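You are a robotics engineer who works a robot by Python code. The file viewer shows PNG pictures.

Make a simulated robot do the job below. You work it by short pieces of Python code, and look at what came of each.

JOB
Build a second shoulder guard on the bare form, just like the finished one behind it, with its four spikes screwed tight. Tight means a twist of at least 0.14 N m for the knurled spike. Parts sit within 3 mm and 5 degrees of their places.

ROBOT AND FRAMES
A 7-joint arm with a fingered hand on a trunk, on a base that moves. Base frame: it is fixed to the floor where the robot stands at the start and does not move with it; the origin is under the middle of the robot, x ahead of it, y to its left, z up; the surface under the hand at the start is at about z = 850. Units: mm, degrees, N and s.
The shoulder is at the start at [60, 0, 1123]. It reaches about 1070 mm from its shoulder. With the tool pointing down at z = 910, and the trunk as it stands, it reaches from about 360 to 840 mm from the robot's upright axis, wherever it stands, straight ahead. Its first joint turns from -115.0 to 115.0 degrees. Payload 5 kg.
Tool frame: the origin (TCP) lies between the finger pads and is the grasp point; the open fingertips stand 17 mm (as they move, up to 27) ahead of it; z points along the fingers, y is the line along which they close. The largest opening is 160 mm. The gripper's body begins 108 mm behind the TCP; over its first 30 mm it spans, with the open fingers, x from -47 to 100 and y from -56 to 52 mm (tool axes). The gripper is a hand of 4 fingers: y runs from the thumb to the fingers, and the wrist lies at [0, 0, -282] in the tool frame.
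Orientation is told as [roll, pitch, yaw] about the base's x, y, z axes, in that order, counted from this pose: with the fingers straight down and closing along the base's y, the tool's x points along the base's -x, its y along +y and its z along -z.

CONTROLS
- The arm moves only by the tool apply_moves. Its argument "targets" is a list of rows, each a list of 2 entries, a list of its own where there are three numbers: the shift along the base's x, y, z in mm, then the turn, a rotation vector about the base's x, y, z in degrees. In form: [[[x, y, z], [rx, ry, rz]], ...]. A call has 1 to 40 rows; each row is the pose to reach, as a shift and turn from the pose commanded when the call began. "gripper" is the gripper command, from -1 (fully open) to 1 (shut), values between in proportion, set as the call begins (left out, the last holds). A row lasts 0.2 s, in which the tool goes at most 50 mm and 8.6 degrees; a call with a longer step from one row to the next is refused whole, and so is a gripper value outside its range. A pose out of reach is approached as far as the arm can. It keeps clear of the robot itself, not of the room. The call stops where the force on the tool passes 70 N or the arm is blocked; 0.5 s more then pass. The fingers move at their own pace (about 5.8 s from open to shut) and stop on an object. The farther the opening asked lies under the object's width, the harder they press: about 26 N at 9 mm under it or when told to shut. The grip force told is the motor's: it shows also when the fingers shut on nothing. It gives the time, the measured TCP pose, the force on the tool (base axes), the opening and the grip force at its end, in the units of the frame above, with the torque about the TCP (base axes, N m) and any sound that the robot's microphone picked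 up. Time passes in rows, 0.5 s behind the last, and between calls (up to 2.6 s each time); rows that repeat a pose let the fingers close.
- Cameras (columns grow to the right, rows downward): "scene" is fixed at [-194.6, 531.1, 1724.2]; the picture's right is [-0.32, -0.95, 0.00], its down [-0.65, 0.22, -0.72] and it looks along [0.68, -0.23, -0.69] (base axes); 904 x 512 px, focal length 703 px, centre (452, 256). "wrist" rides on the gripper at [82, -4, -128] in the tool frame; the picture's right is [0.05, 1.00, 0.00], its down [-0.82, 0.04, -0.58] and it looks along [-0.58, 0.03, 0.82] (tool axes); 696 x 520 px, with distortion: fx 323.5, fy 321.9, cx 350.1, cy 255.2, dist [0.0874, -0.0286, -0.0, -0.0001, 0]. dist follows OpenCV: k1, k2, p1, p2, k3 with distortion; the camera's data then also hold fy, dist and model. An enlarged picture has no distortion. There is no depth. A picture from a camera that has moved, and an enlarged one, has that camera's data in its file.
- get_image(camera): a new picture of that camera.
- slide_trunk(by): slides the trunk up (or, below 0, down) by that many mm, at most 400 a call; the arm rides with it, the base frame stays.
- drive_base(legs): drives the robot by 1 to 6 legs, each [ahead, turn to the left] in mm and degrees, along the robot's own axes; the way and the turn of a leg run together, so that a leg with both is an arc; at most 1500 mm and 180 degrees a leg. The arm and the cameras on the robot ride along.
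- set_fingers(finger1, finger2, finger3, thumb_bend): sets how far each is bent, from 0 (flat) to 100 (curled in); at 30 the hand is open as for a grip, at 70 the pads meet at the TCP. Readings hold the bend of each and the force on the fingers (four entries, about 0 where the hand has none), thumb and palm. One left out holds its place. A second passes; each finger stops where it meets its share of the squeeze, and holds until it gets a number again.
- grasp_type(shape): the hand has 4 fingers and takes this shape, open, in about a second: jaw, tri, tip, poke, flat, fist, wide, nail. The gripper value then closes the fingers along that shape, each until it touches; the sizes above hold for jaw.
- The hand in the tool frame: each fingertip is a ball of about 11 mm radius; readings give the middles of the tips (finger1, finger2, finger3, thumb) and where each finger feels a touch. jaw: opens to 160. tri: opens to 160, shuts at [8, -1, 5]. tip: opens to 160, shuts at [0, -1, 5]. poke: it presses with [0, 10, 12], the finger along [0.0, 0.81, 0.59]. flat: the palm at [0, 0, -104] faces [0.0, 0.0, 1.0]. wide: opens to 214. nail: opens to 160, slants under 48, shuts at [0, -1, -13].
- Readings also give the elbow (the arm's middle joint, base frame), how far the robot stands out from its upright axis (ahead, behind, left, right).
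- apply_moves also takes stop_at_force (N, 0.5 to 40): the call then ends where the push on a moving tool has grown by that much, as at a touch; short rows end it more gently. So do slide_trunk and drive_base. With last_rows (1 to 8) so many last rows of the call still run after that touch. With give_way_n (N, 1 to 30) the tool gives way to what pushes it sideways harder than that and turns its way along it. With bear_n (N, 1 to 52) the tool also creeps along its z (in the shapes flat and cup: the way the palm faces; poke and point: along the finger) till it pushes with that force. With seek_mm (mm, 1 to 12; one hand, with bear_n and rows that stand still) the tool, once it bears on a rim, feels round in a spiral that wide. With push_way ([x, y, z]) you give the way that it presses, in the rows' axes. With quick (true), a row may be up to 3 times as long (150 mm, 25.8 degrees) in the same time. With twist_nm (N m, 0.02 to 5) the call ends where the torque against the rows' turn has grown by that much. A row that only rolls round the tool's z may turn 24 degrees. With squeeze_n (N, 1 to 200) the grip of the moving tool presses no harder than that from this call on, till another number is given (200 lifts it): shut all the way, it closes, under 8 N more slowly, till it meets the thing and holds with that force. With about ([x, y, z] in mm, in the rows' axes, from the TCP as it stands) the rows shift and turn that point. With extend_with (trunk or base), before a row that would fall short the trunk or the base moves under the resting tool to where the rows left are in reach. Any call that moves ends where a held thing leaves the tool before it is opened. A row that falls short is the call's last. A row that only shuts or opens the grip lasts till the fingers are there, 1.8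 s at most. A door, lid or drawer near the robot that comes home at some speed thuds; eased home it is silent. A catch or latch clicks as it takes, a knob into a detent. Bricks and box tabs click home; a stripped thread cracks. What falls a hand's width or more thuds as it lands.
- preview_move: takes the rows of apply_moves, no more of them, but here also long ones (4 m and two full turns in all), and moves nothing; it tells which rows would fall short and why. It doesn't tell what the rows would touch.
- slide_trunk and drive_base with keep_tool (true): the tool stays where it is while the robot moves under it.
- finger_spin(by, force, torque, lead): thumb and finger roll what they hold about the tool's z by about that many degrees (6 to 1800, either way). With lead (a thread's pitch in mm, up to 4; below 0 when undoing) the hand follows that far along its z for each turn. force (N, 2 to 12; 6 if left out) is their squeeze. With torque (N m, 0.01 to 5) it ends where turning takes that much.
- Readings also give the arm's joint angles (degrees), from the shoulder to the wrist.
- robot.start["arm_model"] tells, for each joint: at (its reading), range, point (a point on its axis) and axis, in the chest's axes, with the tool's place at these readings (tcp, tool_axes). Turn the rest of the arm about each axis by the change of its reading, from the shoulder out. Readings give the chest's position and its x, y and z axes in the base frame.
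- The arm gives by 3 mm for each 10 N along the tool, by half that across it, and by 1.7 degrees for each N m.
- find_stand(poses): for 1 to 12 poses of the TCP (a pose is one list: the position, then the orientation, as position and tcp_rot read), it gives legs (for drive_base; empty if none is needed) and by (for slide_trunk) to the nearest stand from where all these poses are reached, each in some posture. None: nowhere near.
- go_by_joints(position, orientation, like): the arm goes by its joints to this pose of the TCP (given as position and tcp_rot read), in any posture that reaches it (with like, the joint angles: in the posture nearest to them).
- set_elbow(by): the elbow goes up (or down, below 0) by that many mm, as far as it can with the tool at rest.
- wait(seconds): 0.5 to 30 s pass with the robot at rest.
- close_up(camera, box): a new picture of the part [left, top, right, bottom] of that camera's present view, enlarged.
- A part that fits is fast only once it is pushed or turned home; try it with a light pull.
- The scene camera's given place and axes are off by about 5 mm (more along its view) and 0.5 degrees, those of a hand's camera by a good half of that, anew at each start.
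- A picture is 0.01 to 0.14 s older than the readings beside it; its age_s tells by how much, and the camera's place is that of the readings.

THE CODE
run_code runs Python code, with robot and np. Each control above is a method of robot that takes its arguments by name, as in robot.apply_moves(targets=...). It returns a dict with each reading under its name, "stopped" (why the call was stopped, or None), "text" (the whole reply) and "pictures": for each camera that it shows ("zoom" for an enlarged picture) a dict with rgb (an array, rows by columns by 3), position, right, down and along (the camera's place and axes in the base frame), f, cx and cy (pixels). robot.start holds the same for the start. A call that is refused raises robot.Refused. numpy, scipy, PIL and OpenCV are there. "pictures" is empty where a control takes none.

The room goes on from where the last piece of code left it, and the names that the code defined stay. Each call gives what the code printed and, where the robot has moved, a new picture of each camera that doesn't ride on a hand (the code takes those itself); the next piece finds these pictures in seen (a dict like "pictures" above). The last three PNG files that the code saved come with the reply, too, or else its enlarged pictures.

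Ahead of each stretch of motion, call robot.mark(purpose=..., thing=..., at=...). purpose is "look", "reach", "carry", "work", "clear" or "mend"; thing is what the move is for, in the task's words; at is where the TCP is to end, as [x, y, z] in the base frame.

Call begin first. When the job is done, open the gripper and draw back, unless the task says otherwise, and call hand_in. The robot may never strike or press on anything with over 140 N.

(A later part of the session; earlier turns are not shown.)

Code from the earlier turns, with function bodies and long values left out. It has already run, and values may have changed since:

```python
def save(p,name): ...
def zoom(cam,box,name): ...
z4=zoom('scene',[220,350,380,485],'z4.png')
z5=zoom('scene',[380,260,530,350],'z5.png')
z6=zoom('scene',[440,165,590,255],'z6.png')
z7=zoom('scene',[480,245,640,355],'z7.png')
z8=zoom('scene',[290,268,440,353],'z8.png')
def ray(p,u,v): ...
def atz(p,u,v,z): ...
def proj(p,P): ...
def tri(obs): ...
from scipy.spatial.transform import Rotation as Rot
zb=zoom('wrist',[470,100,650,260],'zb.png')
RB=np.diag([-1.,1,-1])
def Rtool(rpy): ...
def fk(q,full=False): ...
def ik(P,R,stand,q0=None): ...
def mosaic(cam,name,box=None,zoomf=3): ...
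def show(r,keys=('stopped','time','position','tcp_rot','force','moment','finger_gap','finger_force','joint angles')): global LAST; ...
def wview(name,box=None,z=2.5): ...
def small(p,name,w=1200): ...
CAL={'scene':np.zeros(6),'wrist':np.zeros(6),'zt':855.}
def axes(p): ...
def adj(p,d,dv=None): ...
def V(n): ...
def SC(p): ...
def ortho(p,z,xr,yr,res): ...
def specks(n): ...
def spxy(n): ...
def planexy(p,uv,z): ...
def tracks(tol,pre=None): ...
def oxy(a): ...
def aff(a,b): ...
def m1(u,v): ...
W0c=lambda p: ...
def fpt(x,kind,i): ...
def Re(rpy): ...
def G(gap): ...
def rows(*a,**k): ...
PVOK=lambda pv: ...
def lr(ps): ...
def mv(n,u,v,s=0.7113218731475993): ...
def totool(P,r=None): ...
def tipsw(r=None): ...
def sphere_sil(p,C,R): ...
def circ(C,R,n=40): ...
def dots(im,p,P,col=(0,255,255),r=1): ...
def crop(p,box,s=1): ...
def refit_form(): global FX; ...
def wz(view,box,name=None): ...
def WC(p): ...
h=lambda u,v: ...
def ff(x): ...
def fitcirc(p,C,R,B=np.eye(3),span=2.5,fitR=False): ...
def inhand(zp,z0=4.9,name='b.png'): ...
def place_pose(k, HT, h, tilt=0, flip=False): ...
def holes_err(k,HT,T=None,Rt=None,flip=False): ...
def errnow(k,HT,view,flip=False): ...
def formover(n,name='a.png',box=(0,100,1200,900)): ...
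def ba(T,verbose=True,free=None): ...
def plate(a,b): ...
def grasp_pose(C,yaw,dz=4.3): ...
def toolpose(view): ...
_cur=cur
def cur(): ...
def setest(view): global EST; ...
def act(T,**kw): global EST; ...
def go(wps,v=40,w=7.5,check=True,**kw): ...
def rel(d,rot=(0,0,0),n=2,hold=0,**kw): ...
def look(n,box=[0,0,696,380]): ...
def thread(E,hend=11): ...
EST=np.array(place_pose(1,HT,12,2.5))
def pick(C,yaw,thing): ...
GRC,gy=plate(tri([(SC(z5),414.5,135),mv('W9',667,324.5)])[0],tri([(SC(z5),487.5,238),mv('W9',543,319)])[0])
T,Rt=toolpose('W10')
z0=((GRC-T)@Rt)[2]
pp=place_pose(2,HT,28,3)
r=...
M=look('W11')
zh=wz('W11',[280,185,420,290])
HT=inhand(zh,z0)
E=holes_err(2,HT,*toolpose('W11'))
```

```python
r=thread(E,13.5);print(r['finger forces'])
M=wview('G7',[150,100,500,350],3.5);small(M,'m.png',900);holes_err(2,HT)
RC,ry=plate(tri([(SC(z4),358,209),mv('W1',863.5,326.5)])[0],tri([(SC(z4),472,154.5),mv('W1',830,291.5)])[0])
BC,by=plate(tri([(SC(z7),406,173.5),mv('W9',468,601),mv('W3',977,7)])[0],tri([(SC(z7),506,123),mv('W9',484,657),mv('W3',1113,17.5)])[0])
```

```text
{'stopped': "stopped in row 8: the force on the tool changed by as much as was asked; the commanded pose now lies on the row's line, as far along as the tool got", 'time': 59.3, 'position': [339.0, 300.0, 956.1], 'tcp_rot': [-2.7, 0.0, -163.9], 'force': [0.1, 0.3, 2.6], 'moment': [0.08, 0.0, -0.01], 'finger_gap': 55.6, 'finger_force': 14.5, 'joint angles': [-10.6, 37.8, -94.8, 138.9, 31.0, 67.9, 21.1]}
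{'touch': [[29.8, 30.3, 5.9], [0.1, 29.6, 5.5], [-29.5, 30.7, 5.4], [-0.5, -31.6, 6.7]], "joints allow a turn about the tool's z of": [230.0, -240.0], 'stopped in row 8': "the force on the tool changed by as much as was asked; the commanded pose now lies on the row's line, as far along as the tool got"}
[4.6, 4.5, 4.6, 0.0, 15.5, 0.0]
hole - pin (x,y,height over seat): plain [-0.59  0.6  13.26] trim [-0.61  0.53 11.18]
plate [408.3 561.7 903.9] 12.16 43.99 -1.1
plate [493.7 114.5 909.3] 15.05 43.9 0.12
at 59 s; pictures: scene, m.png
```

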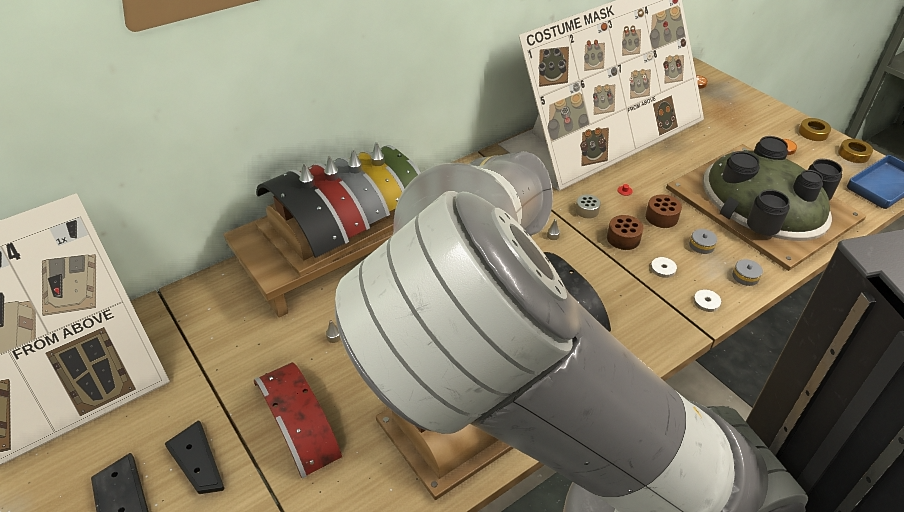

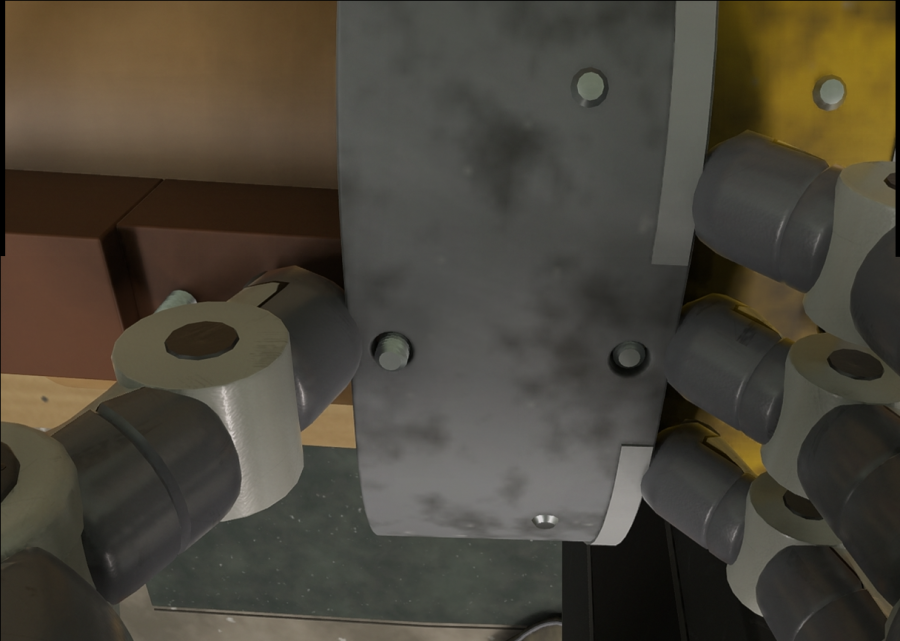

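```python
EST=np.array(place_pose(2,HT,13.3,2.7));ry-=180
robot.mark(purpose='clear',thing='grey plate',at=[345,320,1010])
r=rel([0,0,0.5],n=2,gripper=G(70))
M=wview('G8',[150,100,500,350],3.5);small(M,'a.png',800)
r=go([[339.5,299.5,990,-1.5,0,-163.9],[346,322,1012,0,0,-164]])
robot.mark(purpose='reach',thing='red plate',at=[float(RC[0]),float(RC[1]),908])
r=go([[398,520,1008,ry],[RC[0],RC[1],965,ry]],gripper=G(74))
M=look('W12');small(M,'m.png')
```

```text
{'stopped': None, 'time': 60.6, 'position': [338.7, 300.1, 955.9], 'tcp_rot': [-2.7, 0.0, -163.9], 'force': [-0.1, -0.1, 0.5], 'moment': [-0.01, 0.02, -0.02], 'finger_gap': 70.4, 'finger_force': 0.0, 'joint angles': [-10.7, 37.8, -94.9, 139.0, 31.0, 67.9, 21.1]}
{"joints allow a turn about the tool's z of": [230.0, -240.0]}
{'stopped': None, 'time': 62.0, 'position': [344.7, 322.9, 1012.3], 'tcp_rot': [-0.2, 0.0, -164.0], 'force': [-0.2, -0.9, -0.4], 'moment': [0.02, 0.01, -0.01], 'finger_gap': 70.4, 'finger_force': 0.0, 'joint angles': [-19.9, 40.5, -104.0, 133.6, 21.9, 77.7, 26.4]}
{"joints allow a turn about the tool's z of": [220.0, -240.0]}
{'stopped': None, 'time': 64.1, 'position': [407.7, 565.1, 962.2], 'tcp_rot': [-0.1, -0.3, -168.1], 'force': [-0.1, -1.0, -0.8], 'moment': [-0.01, 0.02, -0.03], 'finger_gap': 72.7, 'finger_force': 0.1, 'joint angles': [-12.4, 57.9, -81.3, 105.1, 33.8, 89.3, 49.7]}
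{"joints allow a turn about the tool's z of": [180.0, -270.0]}
105 tracks {'W11': 9, 'W12': 26} med err 0.021 wrist [ 0.01  0.28 -1.21 -0.05  0.04 -0.19] zt 851.3 {'W11': array([-0.43,  0.46,  0.04,  0.06, -0.01, -0.08]), 'W12': array([ 0.13, -0.45, -0.85,  0.01, -0.02,  0.02])}
form [369.9 194.4 922.9  16.6  44.    6.   23.2   9.2  15.8   9.8  10.1   9.7] 1.4
est [ 407.8  564.5  963.7    0.    -0.2 -168. ]
at 64 s; pictures: scene, a.png, m.png
```

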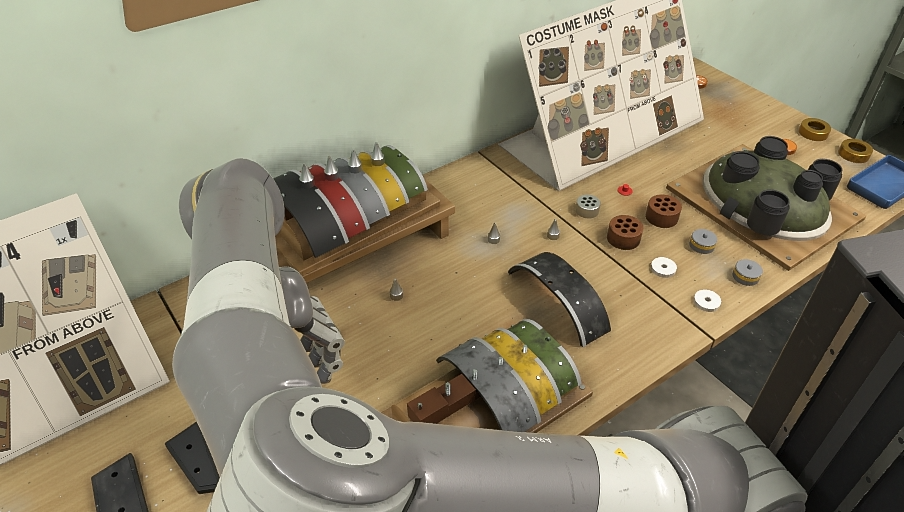

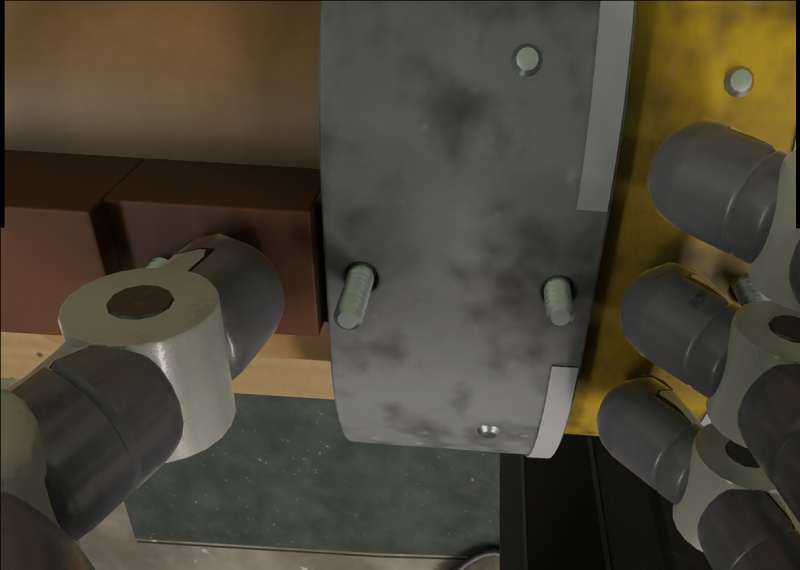

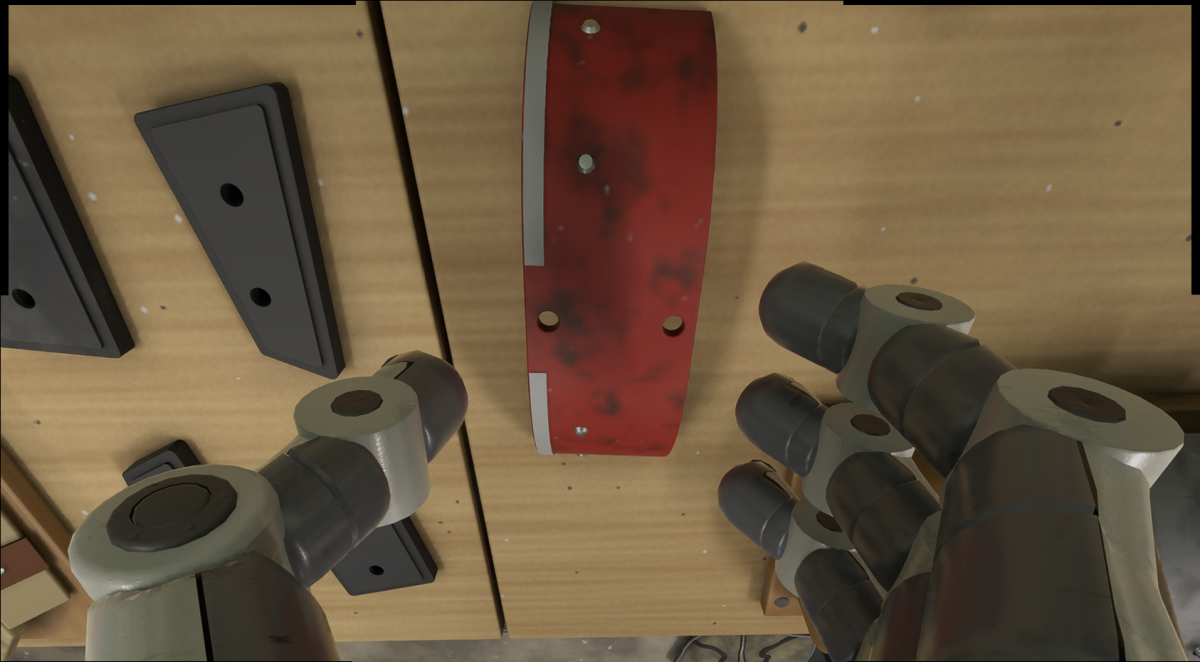

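```python
RC,ry=plate(tri([(SC(z4),472,154.5),mv('W12',673.5,326)])[0],tri([(SC(z4),358,209),mv('W12',548.5,321.5)])[0])
r=pick(RC,ry,'red plate')
M=look('W13');T,Rt=toolpose('W13');z0=((RC-T)@Rt)[2];print((RC-T)@Rt)
zh=wz('W13',[280,185,420,290]);HT=inhand(zh,z0)
pp=place_pose(3,HT,28,3,True);print(np.array(pp))
robot.mark(purpose='carry',thing='red plate',at=[float(pp[0]),float(pp[1]),float(pp[2]-16)])
r=go([[RC[0],RC[1],945,ry],[405,545,1010,ry+30],[385,470,1042,ry+100],[342,365,1042,2,0,pp[5]-12],[pp[0],pp[1],1018,*pp[3:]],[pp[0],pp[1],998,*pp[3:]],pp],v=32)
M=look('W14');zh=wz('W14',[280,185,420,290]);HT=inhand(zh,z0);E=holes_err(3,HT,*toolpose('W14'),True);formover('W14',box=(200,100,1500,900))
```

```text
plate [408.3 561.6 903.9] -167.02 44.0 0.24
{'stopped': None, 'time': 65.5, 'position': [409.0, 559.2, 910.1], 'tcp_rot': [0.3, 0.2, -167.1], 'force': [0.0, 0.1, -0.4], 'moment': [0.03, 0.02, -0.03], 'finger_gap': 72.7, 'finger_force': 0.0, 'joint angles': [-11.3, 62.3, -77.8, 107.9, 41.5, 84.3, 47.2]}
{"joints allow a turn about the tool's z of": [180.0, -310.0]}
plate in tool [-0.2 -2.5  6.2]
{'stopped': None, 'time': 67.1, 'position': [408.8, 559.4, 910.6], 'tcp_rot': [0.3, 0.3, -167.1], 'force': [-0.4, -0.2, 2.6], 'moment': [0.02, 0.0, 0.01], 'finger_gap': 54.7, 'finger_force': 15.4, 'joint angles': [-11.3, 62.3, -77.9, 107.9, 41.6, 84.3, 47.2]}
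{'mean force': [-0.08, 0.03, 0.47], 'touch': [[29.8, 27.9, 8.9], [-0.1, 29.4, 7.1], [-29.9, 29.6, 8.6], [0.6, -31.9, 7.2]], "joints allow a turn about the tool's z of": [180.0, -310.0]}
[4.4, 5.3, 4.6, 0.0, 13.9, 0.0] [[29.6, 37.1, 6.3], [0.2, 36.9, 6.2], [-30.5, 37.1, 6.4], [0.5, -39.6, 3.9]] [-0.1 -2.3  6.7]
107 tracks {'W12': 27, 'W13': 21} med err 0.021 wrist [ 0.03  0.34 -1.3  -0.06  0.04 -0.18] zt 851.28 {'W12': array([ 0.17, -0.32, -0.94,  0.01, -0.03,  0.01]), 'W13': array([-0.23, -0.38,  0.97, -0.02,  0.06,  0.03])}
form [369.9 194.4 922.9  16.6  44.    6.   23.2   9.2  15.8   9.8  10.1   9.7] 1.4
est [ 408.5  559.1  910.     0.1    0.3 -167. ]
[ 0.3 -2.5  6.1]
 R 4.0 score 0.86
 R 3.9 score 0.83
tool (given depth) [  0.4  -22.55   6.05   0.4   21.35   6.05] 
tool (by spacing) [  0.21 -22.59   6.36   0.21  21.41   6.36]
[326.2 342.1 980.    3.    0.   16.6]
{'stopped': None, 'time': 74.1, 'position': [325.5, 343.3, 978.9], 'tcp_rot': [2.5, 0.2, 16.4], 'force': [-0.6, -0.1, -0.2], 'moment': [0.03, 0.01, 0.02], 'finger_gap': 54.6, 'finger_force': 14.6, 'joint angles': [-4.7, -4.2, -66.1, 137.7, -15.3, 51.1, -95.9]}
{'touch': [[30.0, 28.8, 8.1], [0.1, 29.4, 7.1], [-30.4, 28.9, 8.7], [0.1, -30.4, 7.0]], "joints allow a turn about the tool's z of": [270.0, -90.0]}
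108 tracks {'W13': 21, 'W14': 26} med err 0.022 wrist [ 0.1   0.27 -1.29 -0.05  0.04 -0.18] zt 851.25 {'W13': array([-0.22, -0.42,  0.96, -0.02,  0.06,  0.04]), 'W14': array([-0.7 ,  0.22,  0.25,  0.  ,  0.01, -0.04])}
form [370.  194.4 922.8  16.6  44.    6.   23.2   9.2  15.8   9.8  10.1   9.7] 1.4
est [327.  342.3 978.8   2.5   0.1  16.5]
 R 3.8 score 0.67
 R 3.8 score 0.8
tool (given depth) [  0.85 -22.55   6.05   0.7   21.3    6.05] 
tool (by spacing) [  0.57 -22.61   6.51   0.42  21.39   6.51]
hole - pin (x,y,height over seat): plain [ 0.46  0.03 26.63] trim [ 0.19  0.04 24.72]
at 74 s; pictures: scene, b.png, a.png
```

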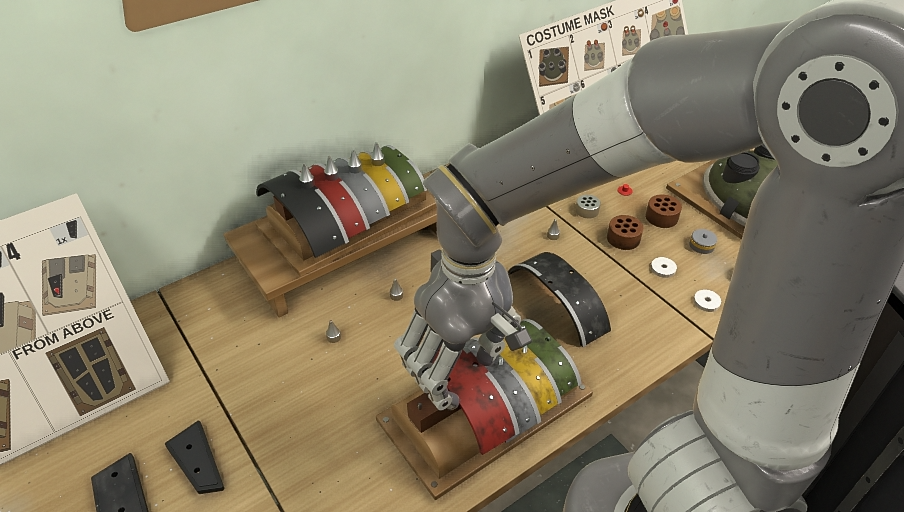

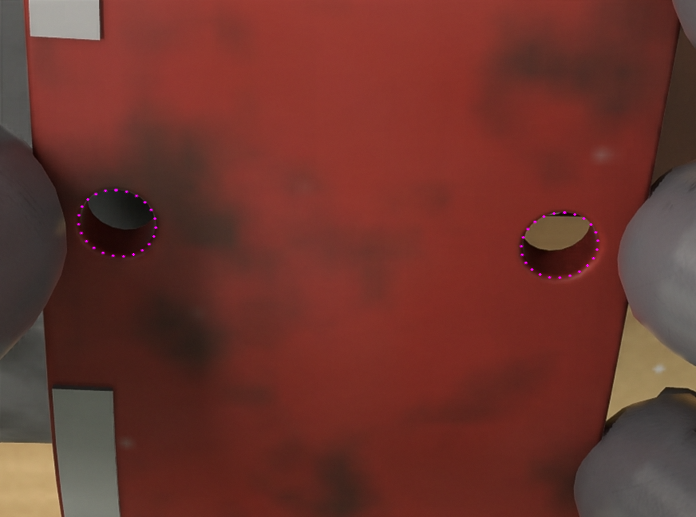

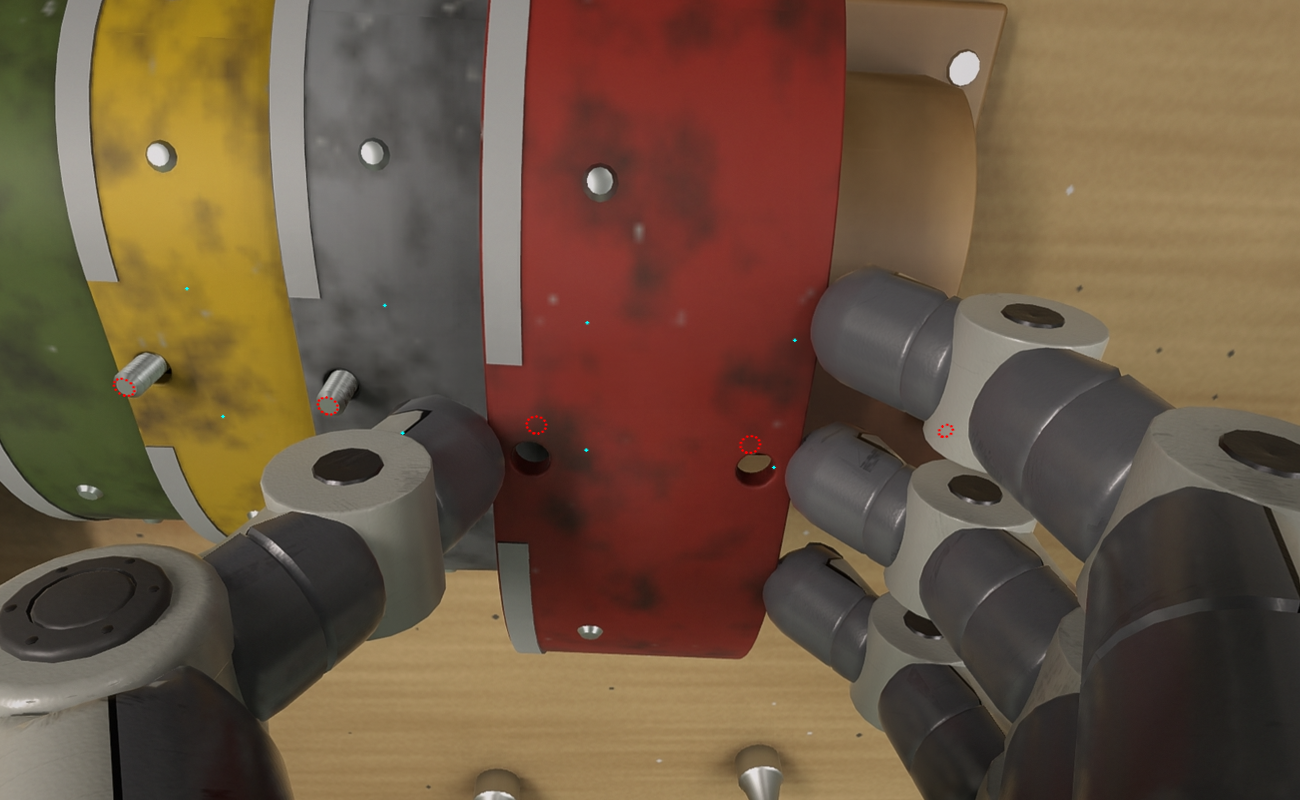

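```python
r=thread(E,10.5);print(r['finger forces'])
M=wview('G9',[150,100,500,350],3.5);small(M,'m.png',900);holes_err(3,HT,flip=True)
```

```text
{'stopped': "stopped in row 8: the force on the tool changed by as much as was asked; the commanded pose now lies on the row's line, as far along as the tool got", 'time': 76.5, 'position': [325.9, 342.7, 964.1], 'tcp_rot': [2.7, 0.2, 16.4], 'force': [-0.2, 0.5, 0.4], 'moment': [0.02, 0.01, 0.0], 'finger_gap': 54.6, 'finger_force': 15.3, 'joint angles': [-4.8, 0.3, -67.9, 138.6, -8.2, 47.9, -101.3]}
{'touch': [[29.8, 29.3, 9.0], [0.0, 30.2, 9.4], [-29.9, 29.1, 9.2], [-0.4, -31.4, 6.3]], "joints allow a turn about the tool's z of": [270.0, -90.0], 'stopped in row 8': "the force on the tool changed by as much as was asked; the commanded pose now lies on the row's line, as far along as the tool got"}
[4.6, 5.4, 4.7, 0.0, 13.5, 0.0]
hole - pin (x,y,height over seat): plain [-0.63  0.48 12.  ] trim [-0.95  0.48  9.94]
at 76 s; pictures: scene, m.png
```

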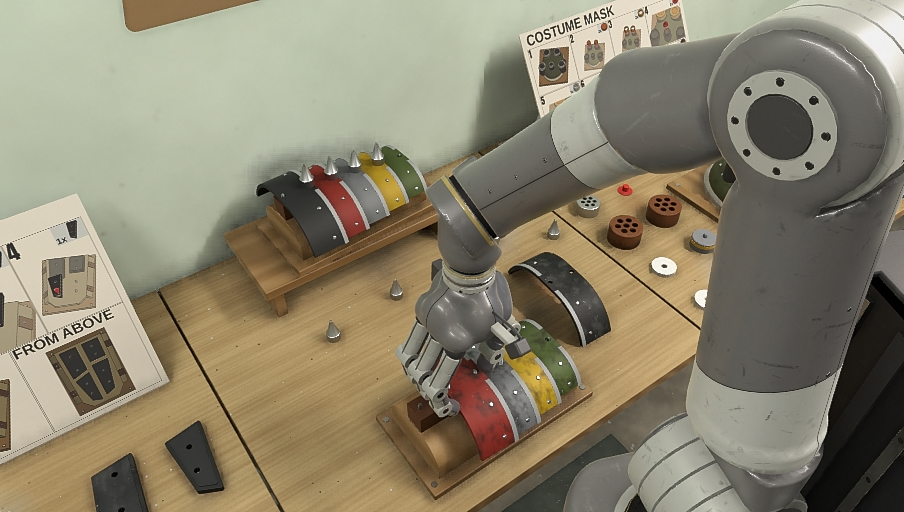

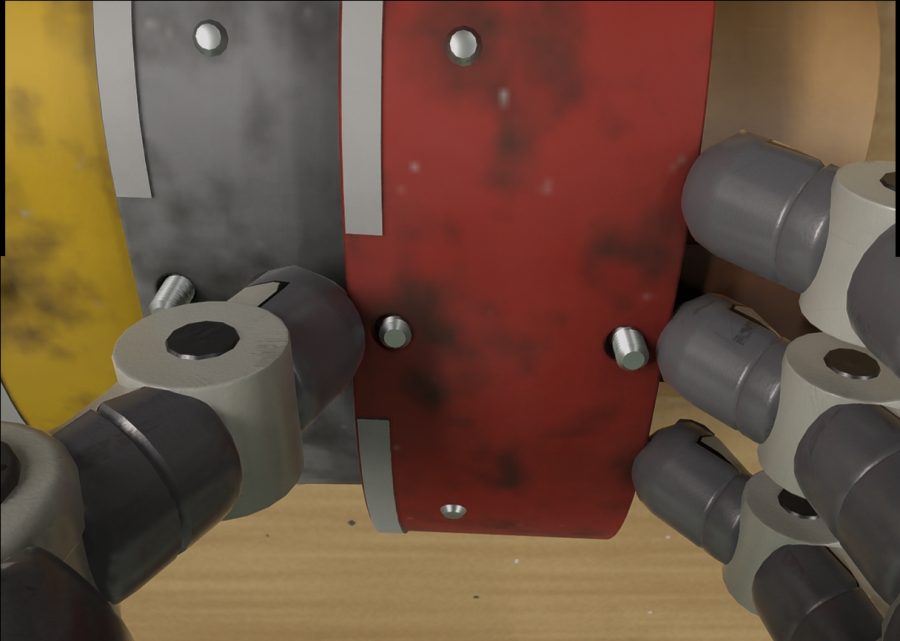

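```python
EST=np.array(place_pose(3,HT,11.3,2.7,True))
robot.mark(purpose='clear',thing='red plate',at=[345,322,1015])
r=rel([0,0,0.5],n=2,gripper=G(70))
M=wview('G10',[150,100,500,350],3.5);small(M,'a.png',800)
r=go([[326.5,342,995,1.5,0,16.5],[345,322,1015,0,0,16]])
robot.mark(purpose='reach',thing='black plate',at=[float(BC[0]),float(BC[1]),914])
r=go([[470,145,1008,by],[BC[0],BC[1],970,by]],gripper=G(74))
M=look('W15');small(M,'m.png')
```

```text
{'stopped': None, 'time': 78.0, 'position': [325.6, 342.6, 964.6], 'tcp_rot': [2.5, 0.0, 16.3], 'force': [0.2, -0.5, 0.1], 'moment': [-0.01, -0.01, 0.04], 'finger_gap': 69.4, 'finger_force': 0.0, 'joint angles': [-4.9, 0.1, -67.8, 138.6, -8.6, 48.0, -100.8]}
{"joints allow a turn about the tool's z of": [270.0, -90.0]}
{'stopped': None, 'time': 79.3, 'position': [344.0, 324.0, 1014.2], 'tcp_rot': [0.0, -0.2, 16.0], 'force': [-0.2, 0.8, 0.6], 'moment': [0.01, 0.0, -0.03], 'finger_gap': 69.5, 'finger_force': 0.1, 'joint angles': [-1.4, -9.6, -62.5, 133.9, -26.9, 59.4, -91.8]}
{"joints allow a turn about the tool's z of": [270.0, -60.0]}
{'stopped': None, 'time': 82.4, 'position': [493.1, 114.7, 970.9], 'tcp_rot': [-0.1, 0.1, 15.2], 'force': [-0.3, 0.4, 0.2], 'moment': [0.0, -0.02, 0.02], 'finger_gap': 73.2, 'finger_force': 0.0, 'joint angles': [50.4, 28.3, -55.1, 112.9, 11.6, 62.8, -157.9]}
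{"joints allow a turn about the tool's z of": [360.0, -30.0]}
111 tracks {'W14': 26, 'W15': 30} med err 0.022 wrist [ 0.14  0.29 -1.31 -0.05  0.05 -0.18] zt 851.26 {'W14': array([-0.67,  0.08,  0.25, -0.  ,  0.01, -0.04]), 'W15': array([-0.2 ,  0.61, -0.17,  0.09,  0.03, -0.04])}
form [370.1 194.3 922.9  16.6  44.    6.   23.2   9.2  15.8   9.8  10.1   9.7] 1.3
est [494.4 113.6 971.6  -0.2   0.1  15.1]
at 82 s; pictures: scene, a.png, m.png
```

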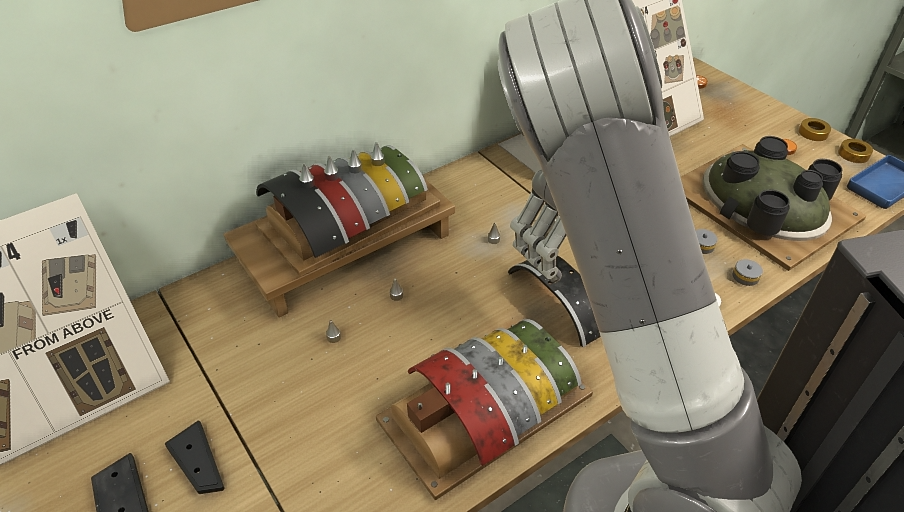

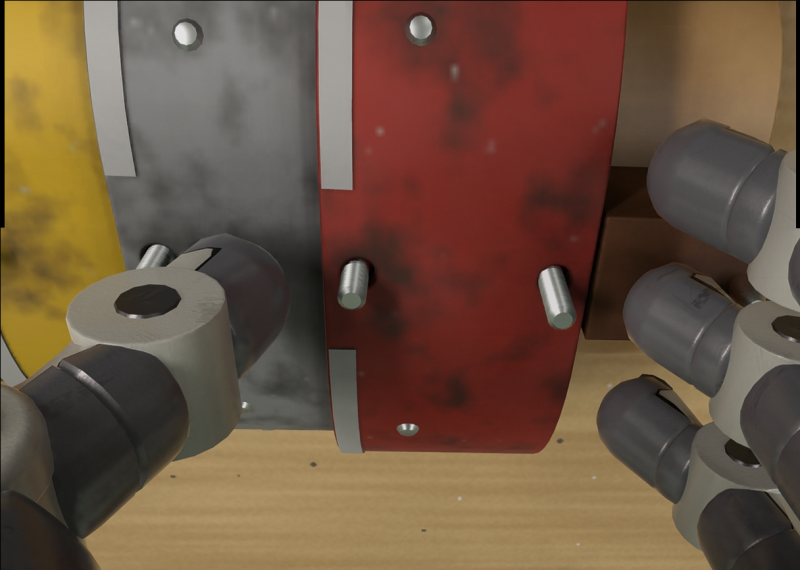

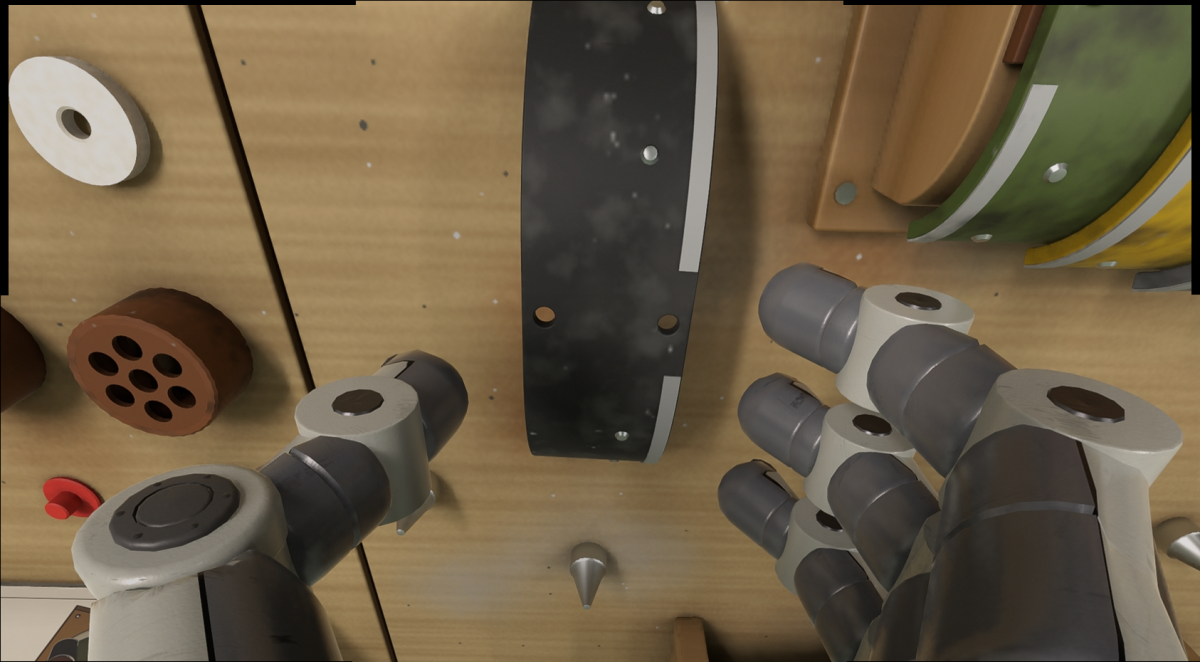

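```python
BC,by=plate(tri([(SC(z7),406,173.5),mv('W9',468,601),mv('W15',668,323.5)])[0],tri([(SC(z7),506,123),mv('W9',484,657),mv('W15',544.5,317.5)])[0])
r=pick(BC,by,'black plate')
M=look('W16');T,Rt=toolpose('W16');z0=((BC-T)@Rt)[2];print((BC-T)@Rt)
zh=wz('W16',[280,185,420,290]);HT=inhand(zh,z0)
pp=place_pose(4,HT,21,-2);print(np.array(pp))
robot.mark(purpose='carry',thing='black plate',at=[float(pp[0]),float(pp[1]),float(pp[2]-16)])
r=go([[BC[0],BC[1],975,by],[482,135,1035,by-25],[420,250,1058,by-95],[330,368,1056,1,0,pp[5]+12],[pp[0],pp[1],1028,*pp[3:]],[pp[0],pp[1],1000,*pp[3:]],pp],v=32)
M=look('W17');zh=wz('W17',[280,185,420,290]);HT=inhand(zh,z0);E=holes_err(4,HT,*toolpose('W17'));formover('W17',box=(200,100,1500,900))
```

```text
plate [493.9 114.6 909.5] 14.6 43.87 -0.21
{'stopped': None, 'time': 84.1, 'position': [492.2, 116.4, 913.2], 'tcp_rot': [0.3, 0.0, 14.6], 'force': [-0.2, 0.2, 0.0], 'moment': [0.0, 0.02, -0.02], 'finger_gap': 73.2, 'finger_force': 0.1, 'joint angles': [57.1, 32.1, -46.8, 115.1, 18.1, 54.5, -157.8]}
{"joints allow a turn about the tool's z of": [360.0, -50.0]}
plate in tool [-1.2 -2.2  3.7]
{'stopped': None, 'time': 85.7, 'position': [492.2, 116.4, 913.3], 'tcp_rot': [0.3, -0.1, 14.6], 'force': [0.2, -0.2, -0.8], 'moment': [0.02, -0.02, -0.02], 'finger_gap': 55.3, 'finger_force': 15.1, 'joint angles': [57.1, 32.1, -46.8, 115.1, 18.1, 54.4, -157.8]}
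{'mean force': [-0.07, -0.05, 0.17], 'touch': [[29.6, 30.1, 7.6], [0.4, 29.3, 6.2], [-30.2, 29.1, 5.9], [-0.6, -31.5, 4.3]], "joints allow a turn about the tool's z of": [360.0, -50.0]}
[4.8, 4.6, 5.0, 0.1, 14.3, 0.0] [[30.2, 38.2, 5.9], [0.6, 38.2, 6.1], [-29.8, 38.0, 5.6], [-0.6, -38.7, 4.3]] [-1.2 -2.2  3.8]
112 tracks {'W15': 31, 'W16': 17} med err 0.022 wrist [ 0.18  0.25 -1.28 -0.05  0.04 -0.18] zt 851.27 {'W15': array([-0.15,  0.61, -0.12,  0.09,  0.03, -0.03]), 'W16': array([-0.22,  0.04, -0.65, -0.02, -0.01, -0.13])}
form [370.1 194.3 922.9  16.6  44.    6.   23.2   9.2  15.8   9.8  10.1   9.7] 1.3
est [494.2 115.  913.5   0.2  -0.1  14.6]
[ 0.4 -0.4  4. ]
 R 3.9 score 0.86
 R 3.8 score 0.75
tool (given depth) [ -0.05 -22.2    3.98   0.35  21.85   3.98] 
tool (by spacing) [  0.05 -22.18   3.82   0.45  21.82   3.82]
[ 313.4  383.9  978.6    2.     0.  -163.9]
{'stopped': None, 'time': 92.1, 'position': [313.1, 386.5, 977.8], 'tcp_rot': [1.9, -0.4, -164.2], 'force': [0.1, -0.5, -0.6], 'moment': [-0.01, 0.01, -0.01], 'finger_gap': 55.3, 'finger_force': 14.8, 'joint angles': [-20.2, 77.6, -108.0, 135.9, 30.4, 112.3, 3.2]}
{'touch': [[30.3, 28.8, 7.2], [-0.1, 28.5, 6.7], [-30.9, 29.9, 5.9], [-0.4, -31.3, 3.6]], "joints allow a turn about the tool's z of": [210.0, -280.0]}
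112 tracks {'W16': 17, 'W17': 13} med err 0.022 wrist [ 0.19  0.29 -1.27 -0.05  0.04 -0.17] zt 851.25 {'W16': array([-0.23,  0.04, -0.7 , -0.02, -0.01, -0.13]), 'W17': array([-0.76, -0.26,  0.95, -0.03,  0.04, -0.  ])}
form [370.1 194.3 922.8  16.6  44.    6.   23.2   9.2  15.8   9.8  10.1   9.7] 1.4
est [ 311.9  385.7  978.     1.8   -0.2 -164.1]
 R 4.0 score 0.61
 R 3.9 score 0.71
tool (given depth) [ -0.3  -22.3    3.98   0.1   21.65   3.98] 
tool (by spacing) [ -0.39 -22.32   4.12   0.01  21.68   4.12]
hole - pin (x,y,height over seat): plain [-1.88  1.79 20.42] trim [-2.03  1.76 21.79]
at 92 s; pictures: scene, b.png, a.png
```

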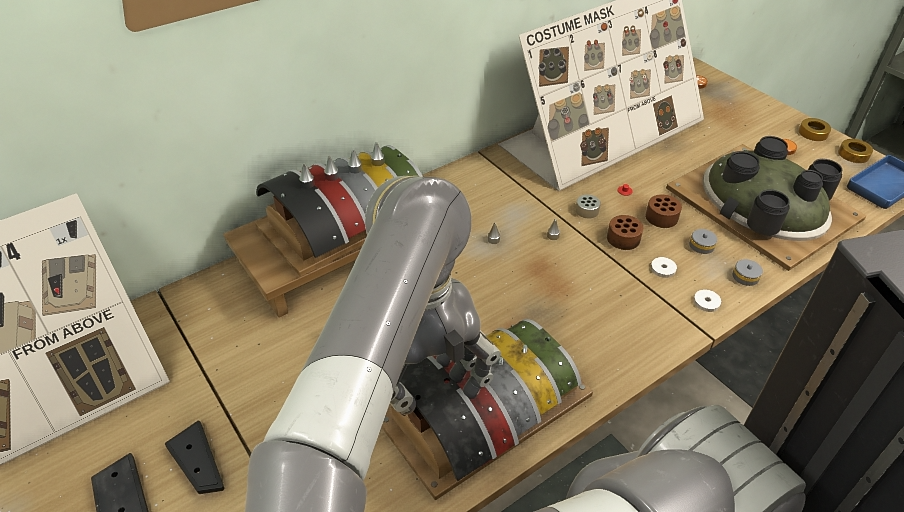

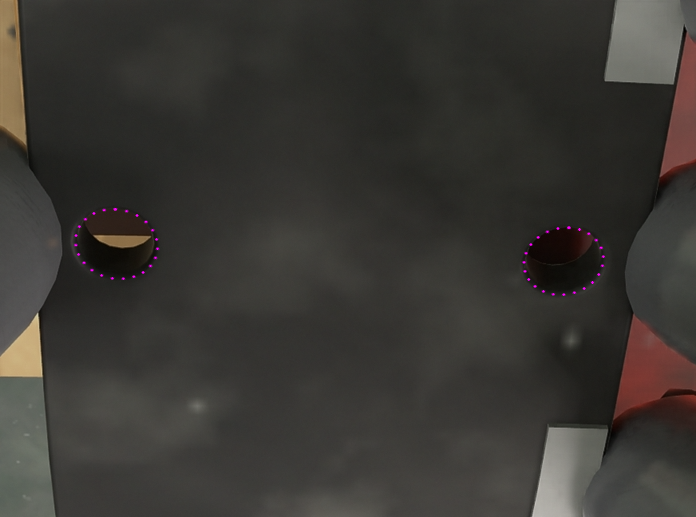

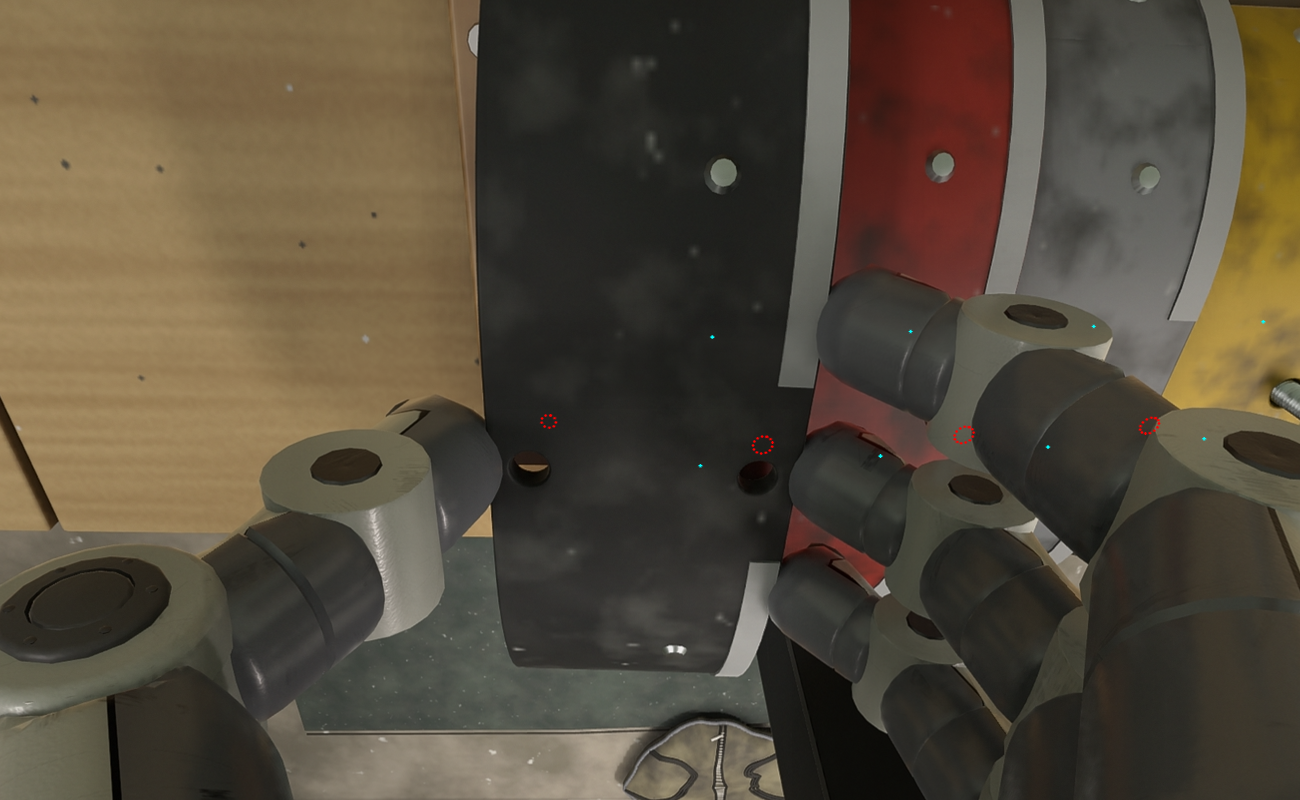

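```python
r=thread(E,4.5);print(r['finger forces'],r['elbow'])
M=wview('G11',[150,100,500,350],3.5);small(M,'m.png',900);holes_err(4,HT)
```

```text
{'stopped': "stopped in row 8: the force on the tool changed by as much as was asked; the commanded pose now lies on the row's line, as far along as the tool got", 'time': 94.5, 'position': [313.9, 383.3, 963.5], 'tcp_rot': [2.0, -0.3, -164.1], 'force': [-0.8, -0.6, 0.0], 'moment': [-0.06, 0.0, 0.01], 'finger_gap': 55.5, 'finger_force': 15.4, 'joint angles': [-19.6, 78.8, -106.2, 136.7, 33.1, 111.3, 2.8]}
{'touch': [[29.6, 28.6, 5.6], [0.3, 30.3, 6.8], [-29.9, 29.0, 6.4], [-0.1, -31.7, 4.5]], "joints allow a turn about the tool's z of": [210.0, -260.0], 'stopped in row 8': "the force on the tool changed by as much as was asked; the commanded pose now lies on the row's line, as far along as the tool got"}
[5.1, 6.0, 4.9, 0.0, 15.3, 0.0] [-30.3, 586.7, 1208.0]
hole - pin (x,y,height over seat): plain [ 0.14 -0.6   5.83] trim [ 0.01 -0.62  7.36]
at 94 s; pictures: scene, m.png
```

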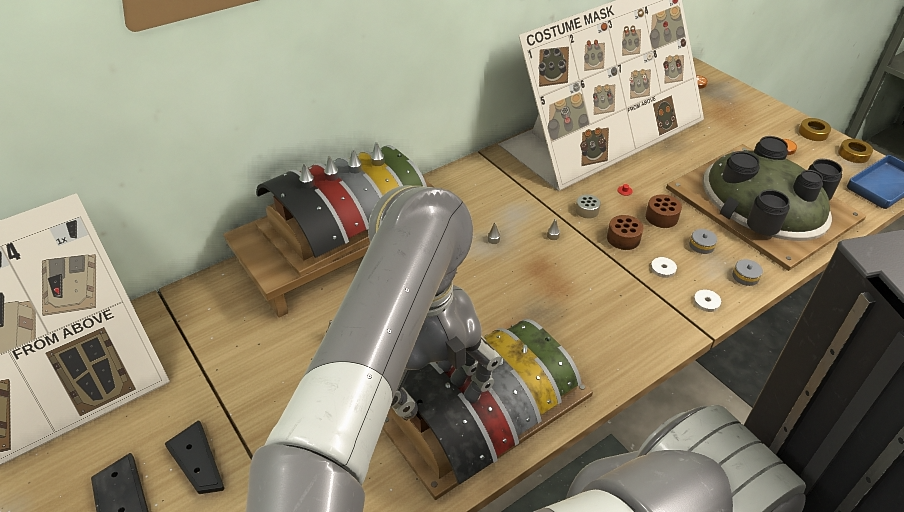

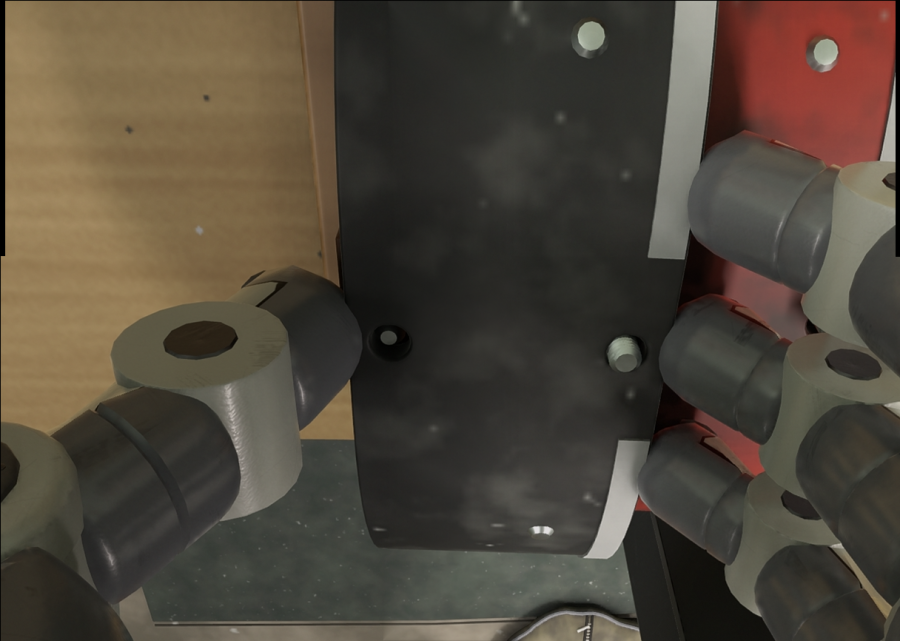

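```python
EST=np.array(place_pose(4,HT,5.5,-2))
robot.mark(purpose='clear',thing='black plate',at=[345,392,1025])
r=rel([0,0,0.5],n=2,gripper=G(68))
M=wview('G12',[150,100,500,350],3.5);small(M,'a.png',800)
r=go([[313.7,384,998,1,0,-163.9],[345,392,1025,0,0,-155]])
SP={}
SP['A']=tri([(SC(z8),246.5,320.5),mv('W1',649,317.5)])
SP['B']=tri([(SC(z8),634,69),mv('W9',875,106)])
SP['C']=tri([(SC(z6),336,333),mv('W1',187,45.5),mv('W15',586.5,604)])
SP['D']=tri([(SC(z6),681,312),(W0c(zb),178.5,118.5),mv('W6',647.5,548)])
print(SP)
ims_=[]
for p,k_ in ((SC(z8),'A'),(V('W9'),'B'),(V('W7'),'D')):
    X=SP[k_][0];u,v=proj(p,X-[0,0,22])[0];sc=np.linalg.norm(X-p['position'])/p['f'];hw=30/sc
    q=crop(p,[u-hw,v-hw,u+hw,v+hw],450.5/(2*hw));im=q['rgb'].copy();zt=CAL['zt']
    dots(im,q,circ([X[0],X[1],zt],12),(255,0,0));dots(im,q,circ([X[0],X[1],zt+12],12),(0,255,0));dots(im,q,circ(X,2,12));ims_.append(im)
save(np.hstack(ims_),'b.png')
```

```text
{'stopped': None, 'time': 95.8, 'position': [313.9, 383.3, 963.4], 'tcp_rot': [1.9, -0.3, -164.2], 'force': [0.6, 0.6, 0.1], 'moment': [0.01, -0.02, -0.01], 'finger_gap': 67.4, 'finger_force': 0.1, 'joint angles': [-19.5, 78.8, -106.1, 136.7, 33.1, 111.3, 2.7]}
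{"joints allow a turn about the tool's z of": [210.0, -260.0]}
{'stopped': None, 'time': 97.2, 'position': [345.3, 393.1, 1025.2], 'tcp_rot': [-0.1, -0.3, -155.3], 'force': [-0.7, 0.5, 0.3], 'moment': [0.01, 0.0, -0.02], 'finger_gap': 67.5, 'finger_force': 0.0, 'joint angles': [-16.7, 68.0, -109.1, 128.2, 25.2, 110.4, -1.8]}
{"joints allow a turn about the tool's z of": [220.0, -240.0]}
{'A': (array([536.5, 480.2, 892.4]), [np.float64(0.20023249591094416), np.float64(0.2002324959109504)]), 'B': (array([592. , 362.6, 890.2]), [np.float64(0.19344220407188448), np.float64(0.19344220407171975)]), 'C': (array([665.8, 160.1, 890.6]), [np.float64(0.5920694003725139), np.float64(0.14251570528554303), np.float64(0.6937645889375104)]), 'D': (array([640.8,  54.5, 891.2]), [np.float64(0.44743327011847106), np.float64(0.38678441941037267), np.float64(0.48995624158248546)])}
at 97 s; pictures: scene, a.png, b.png
```

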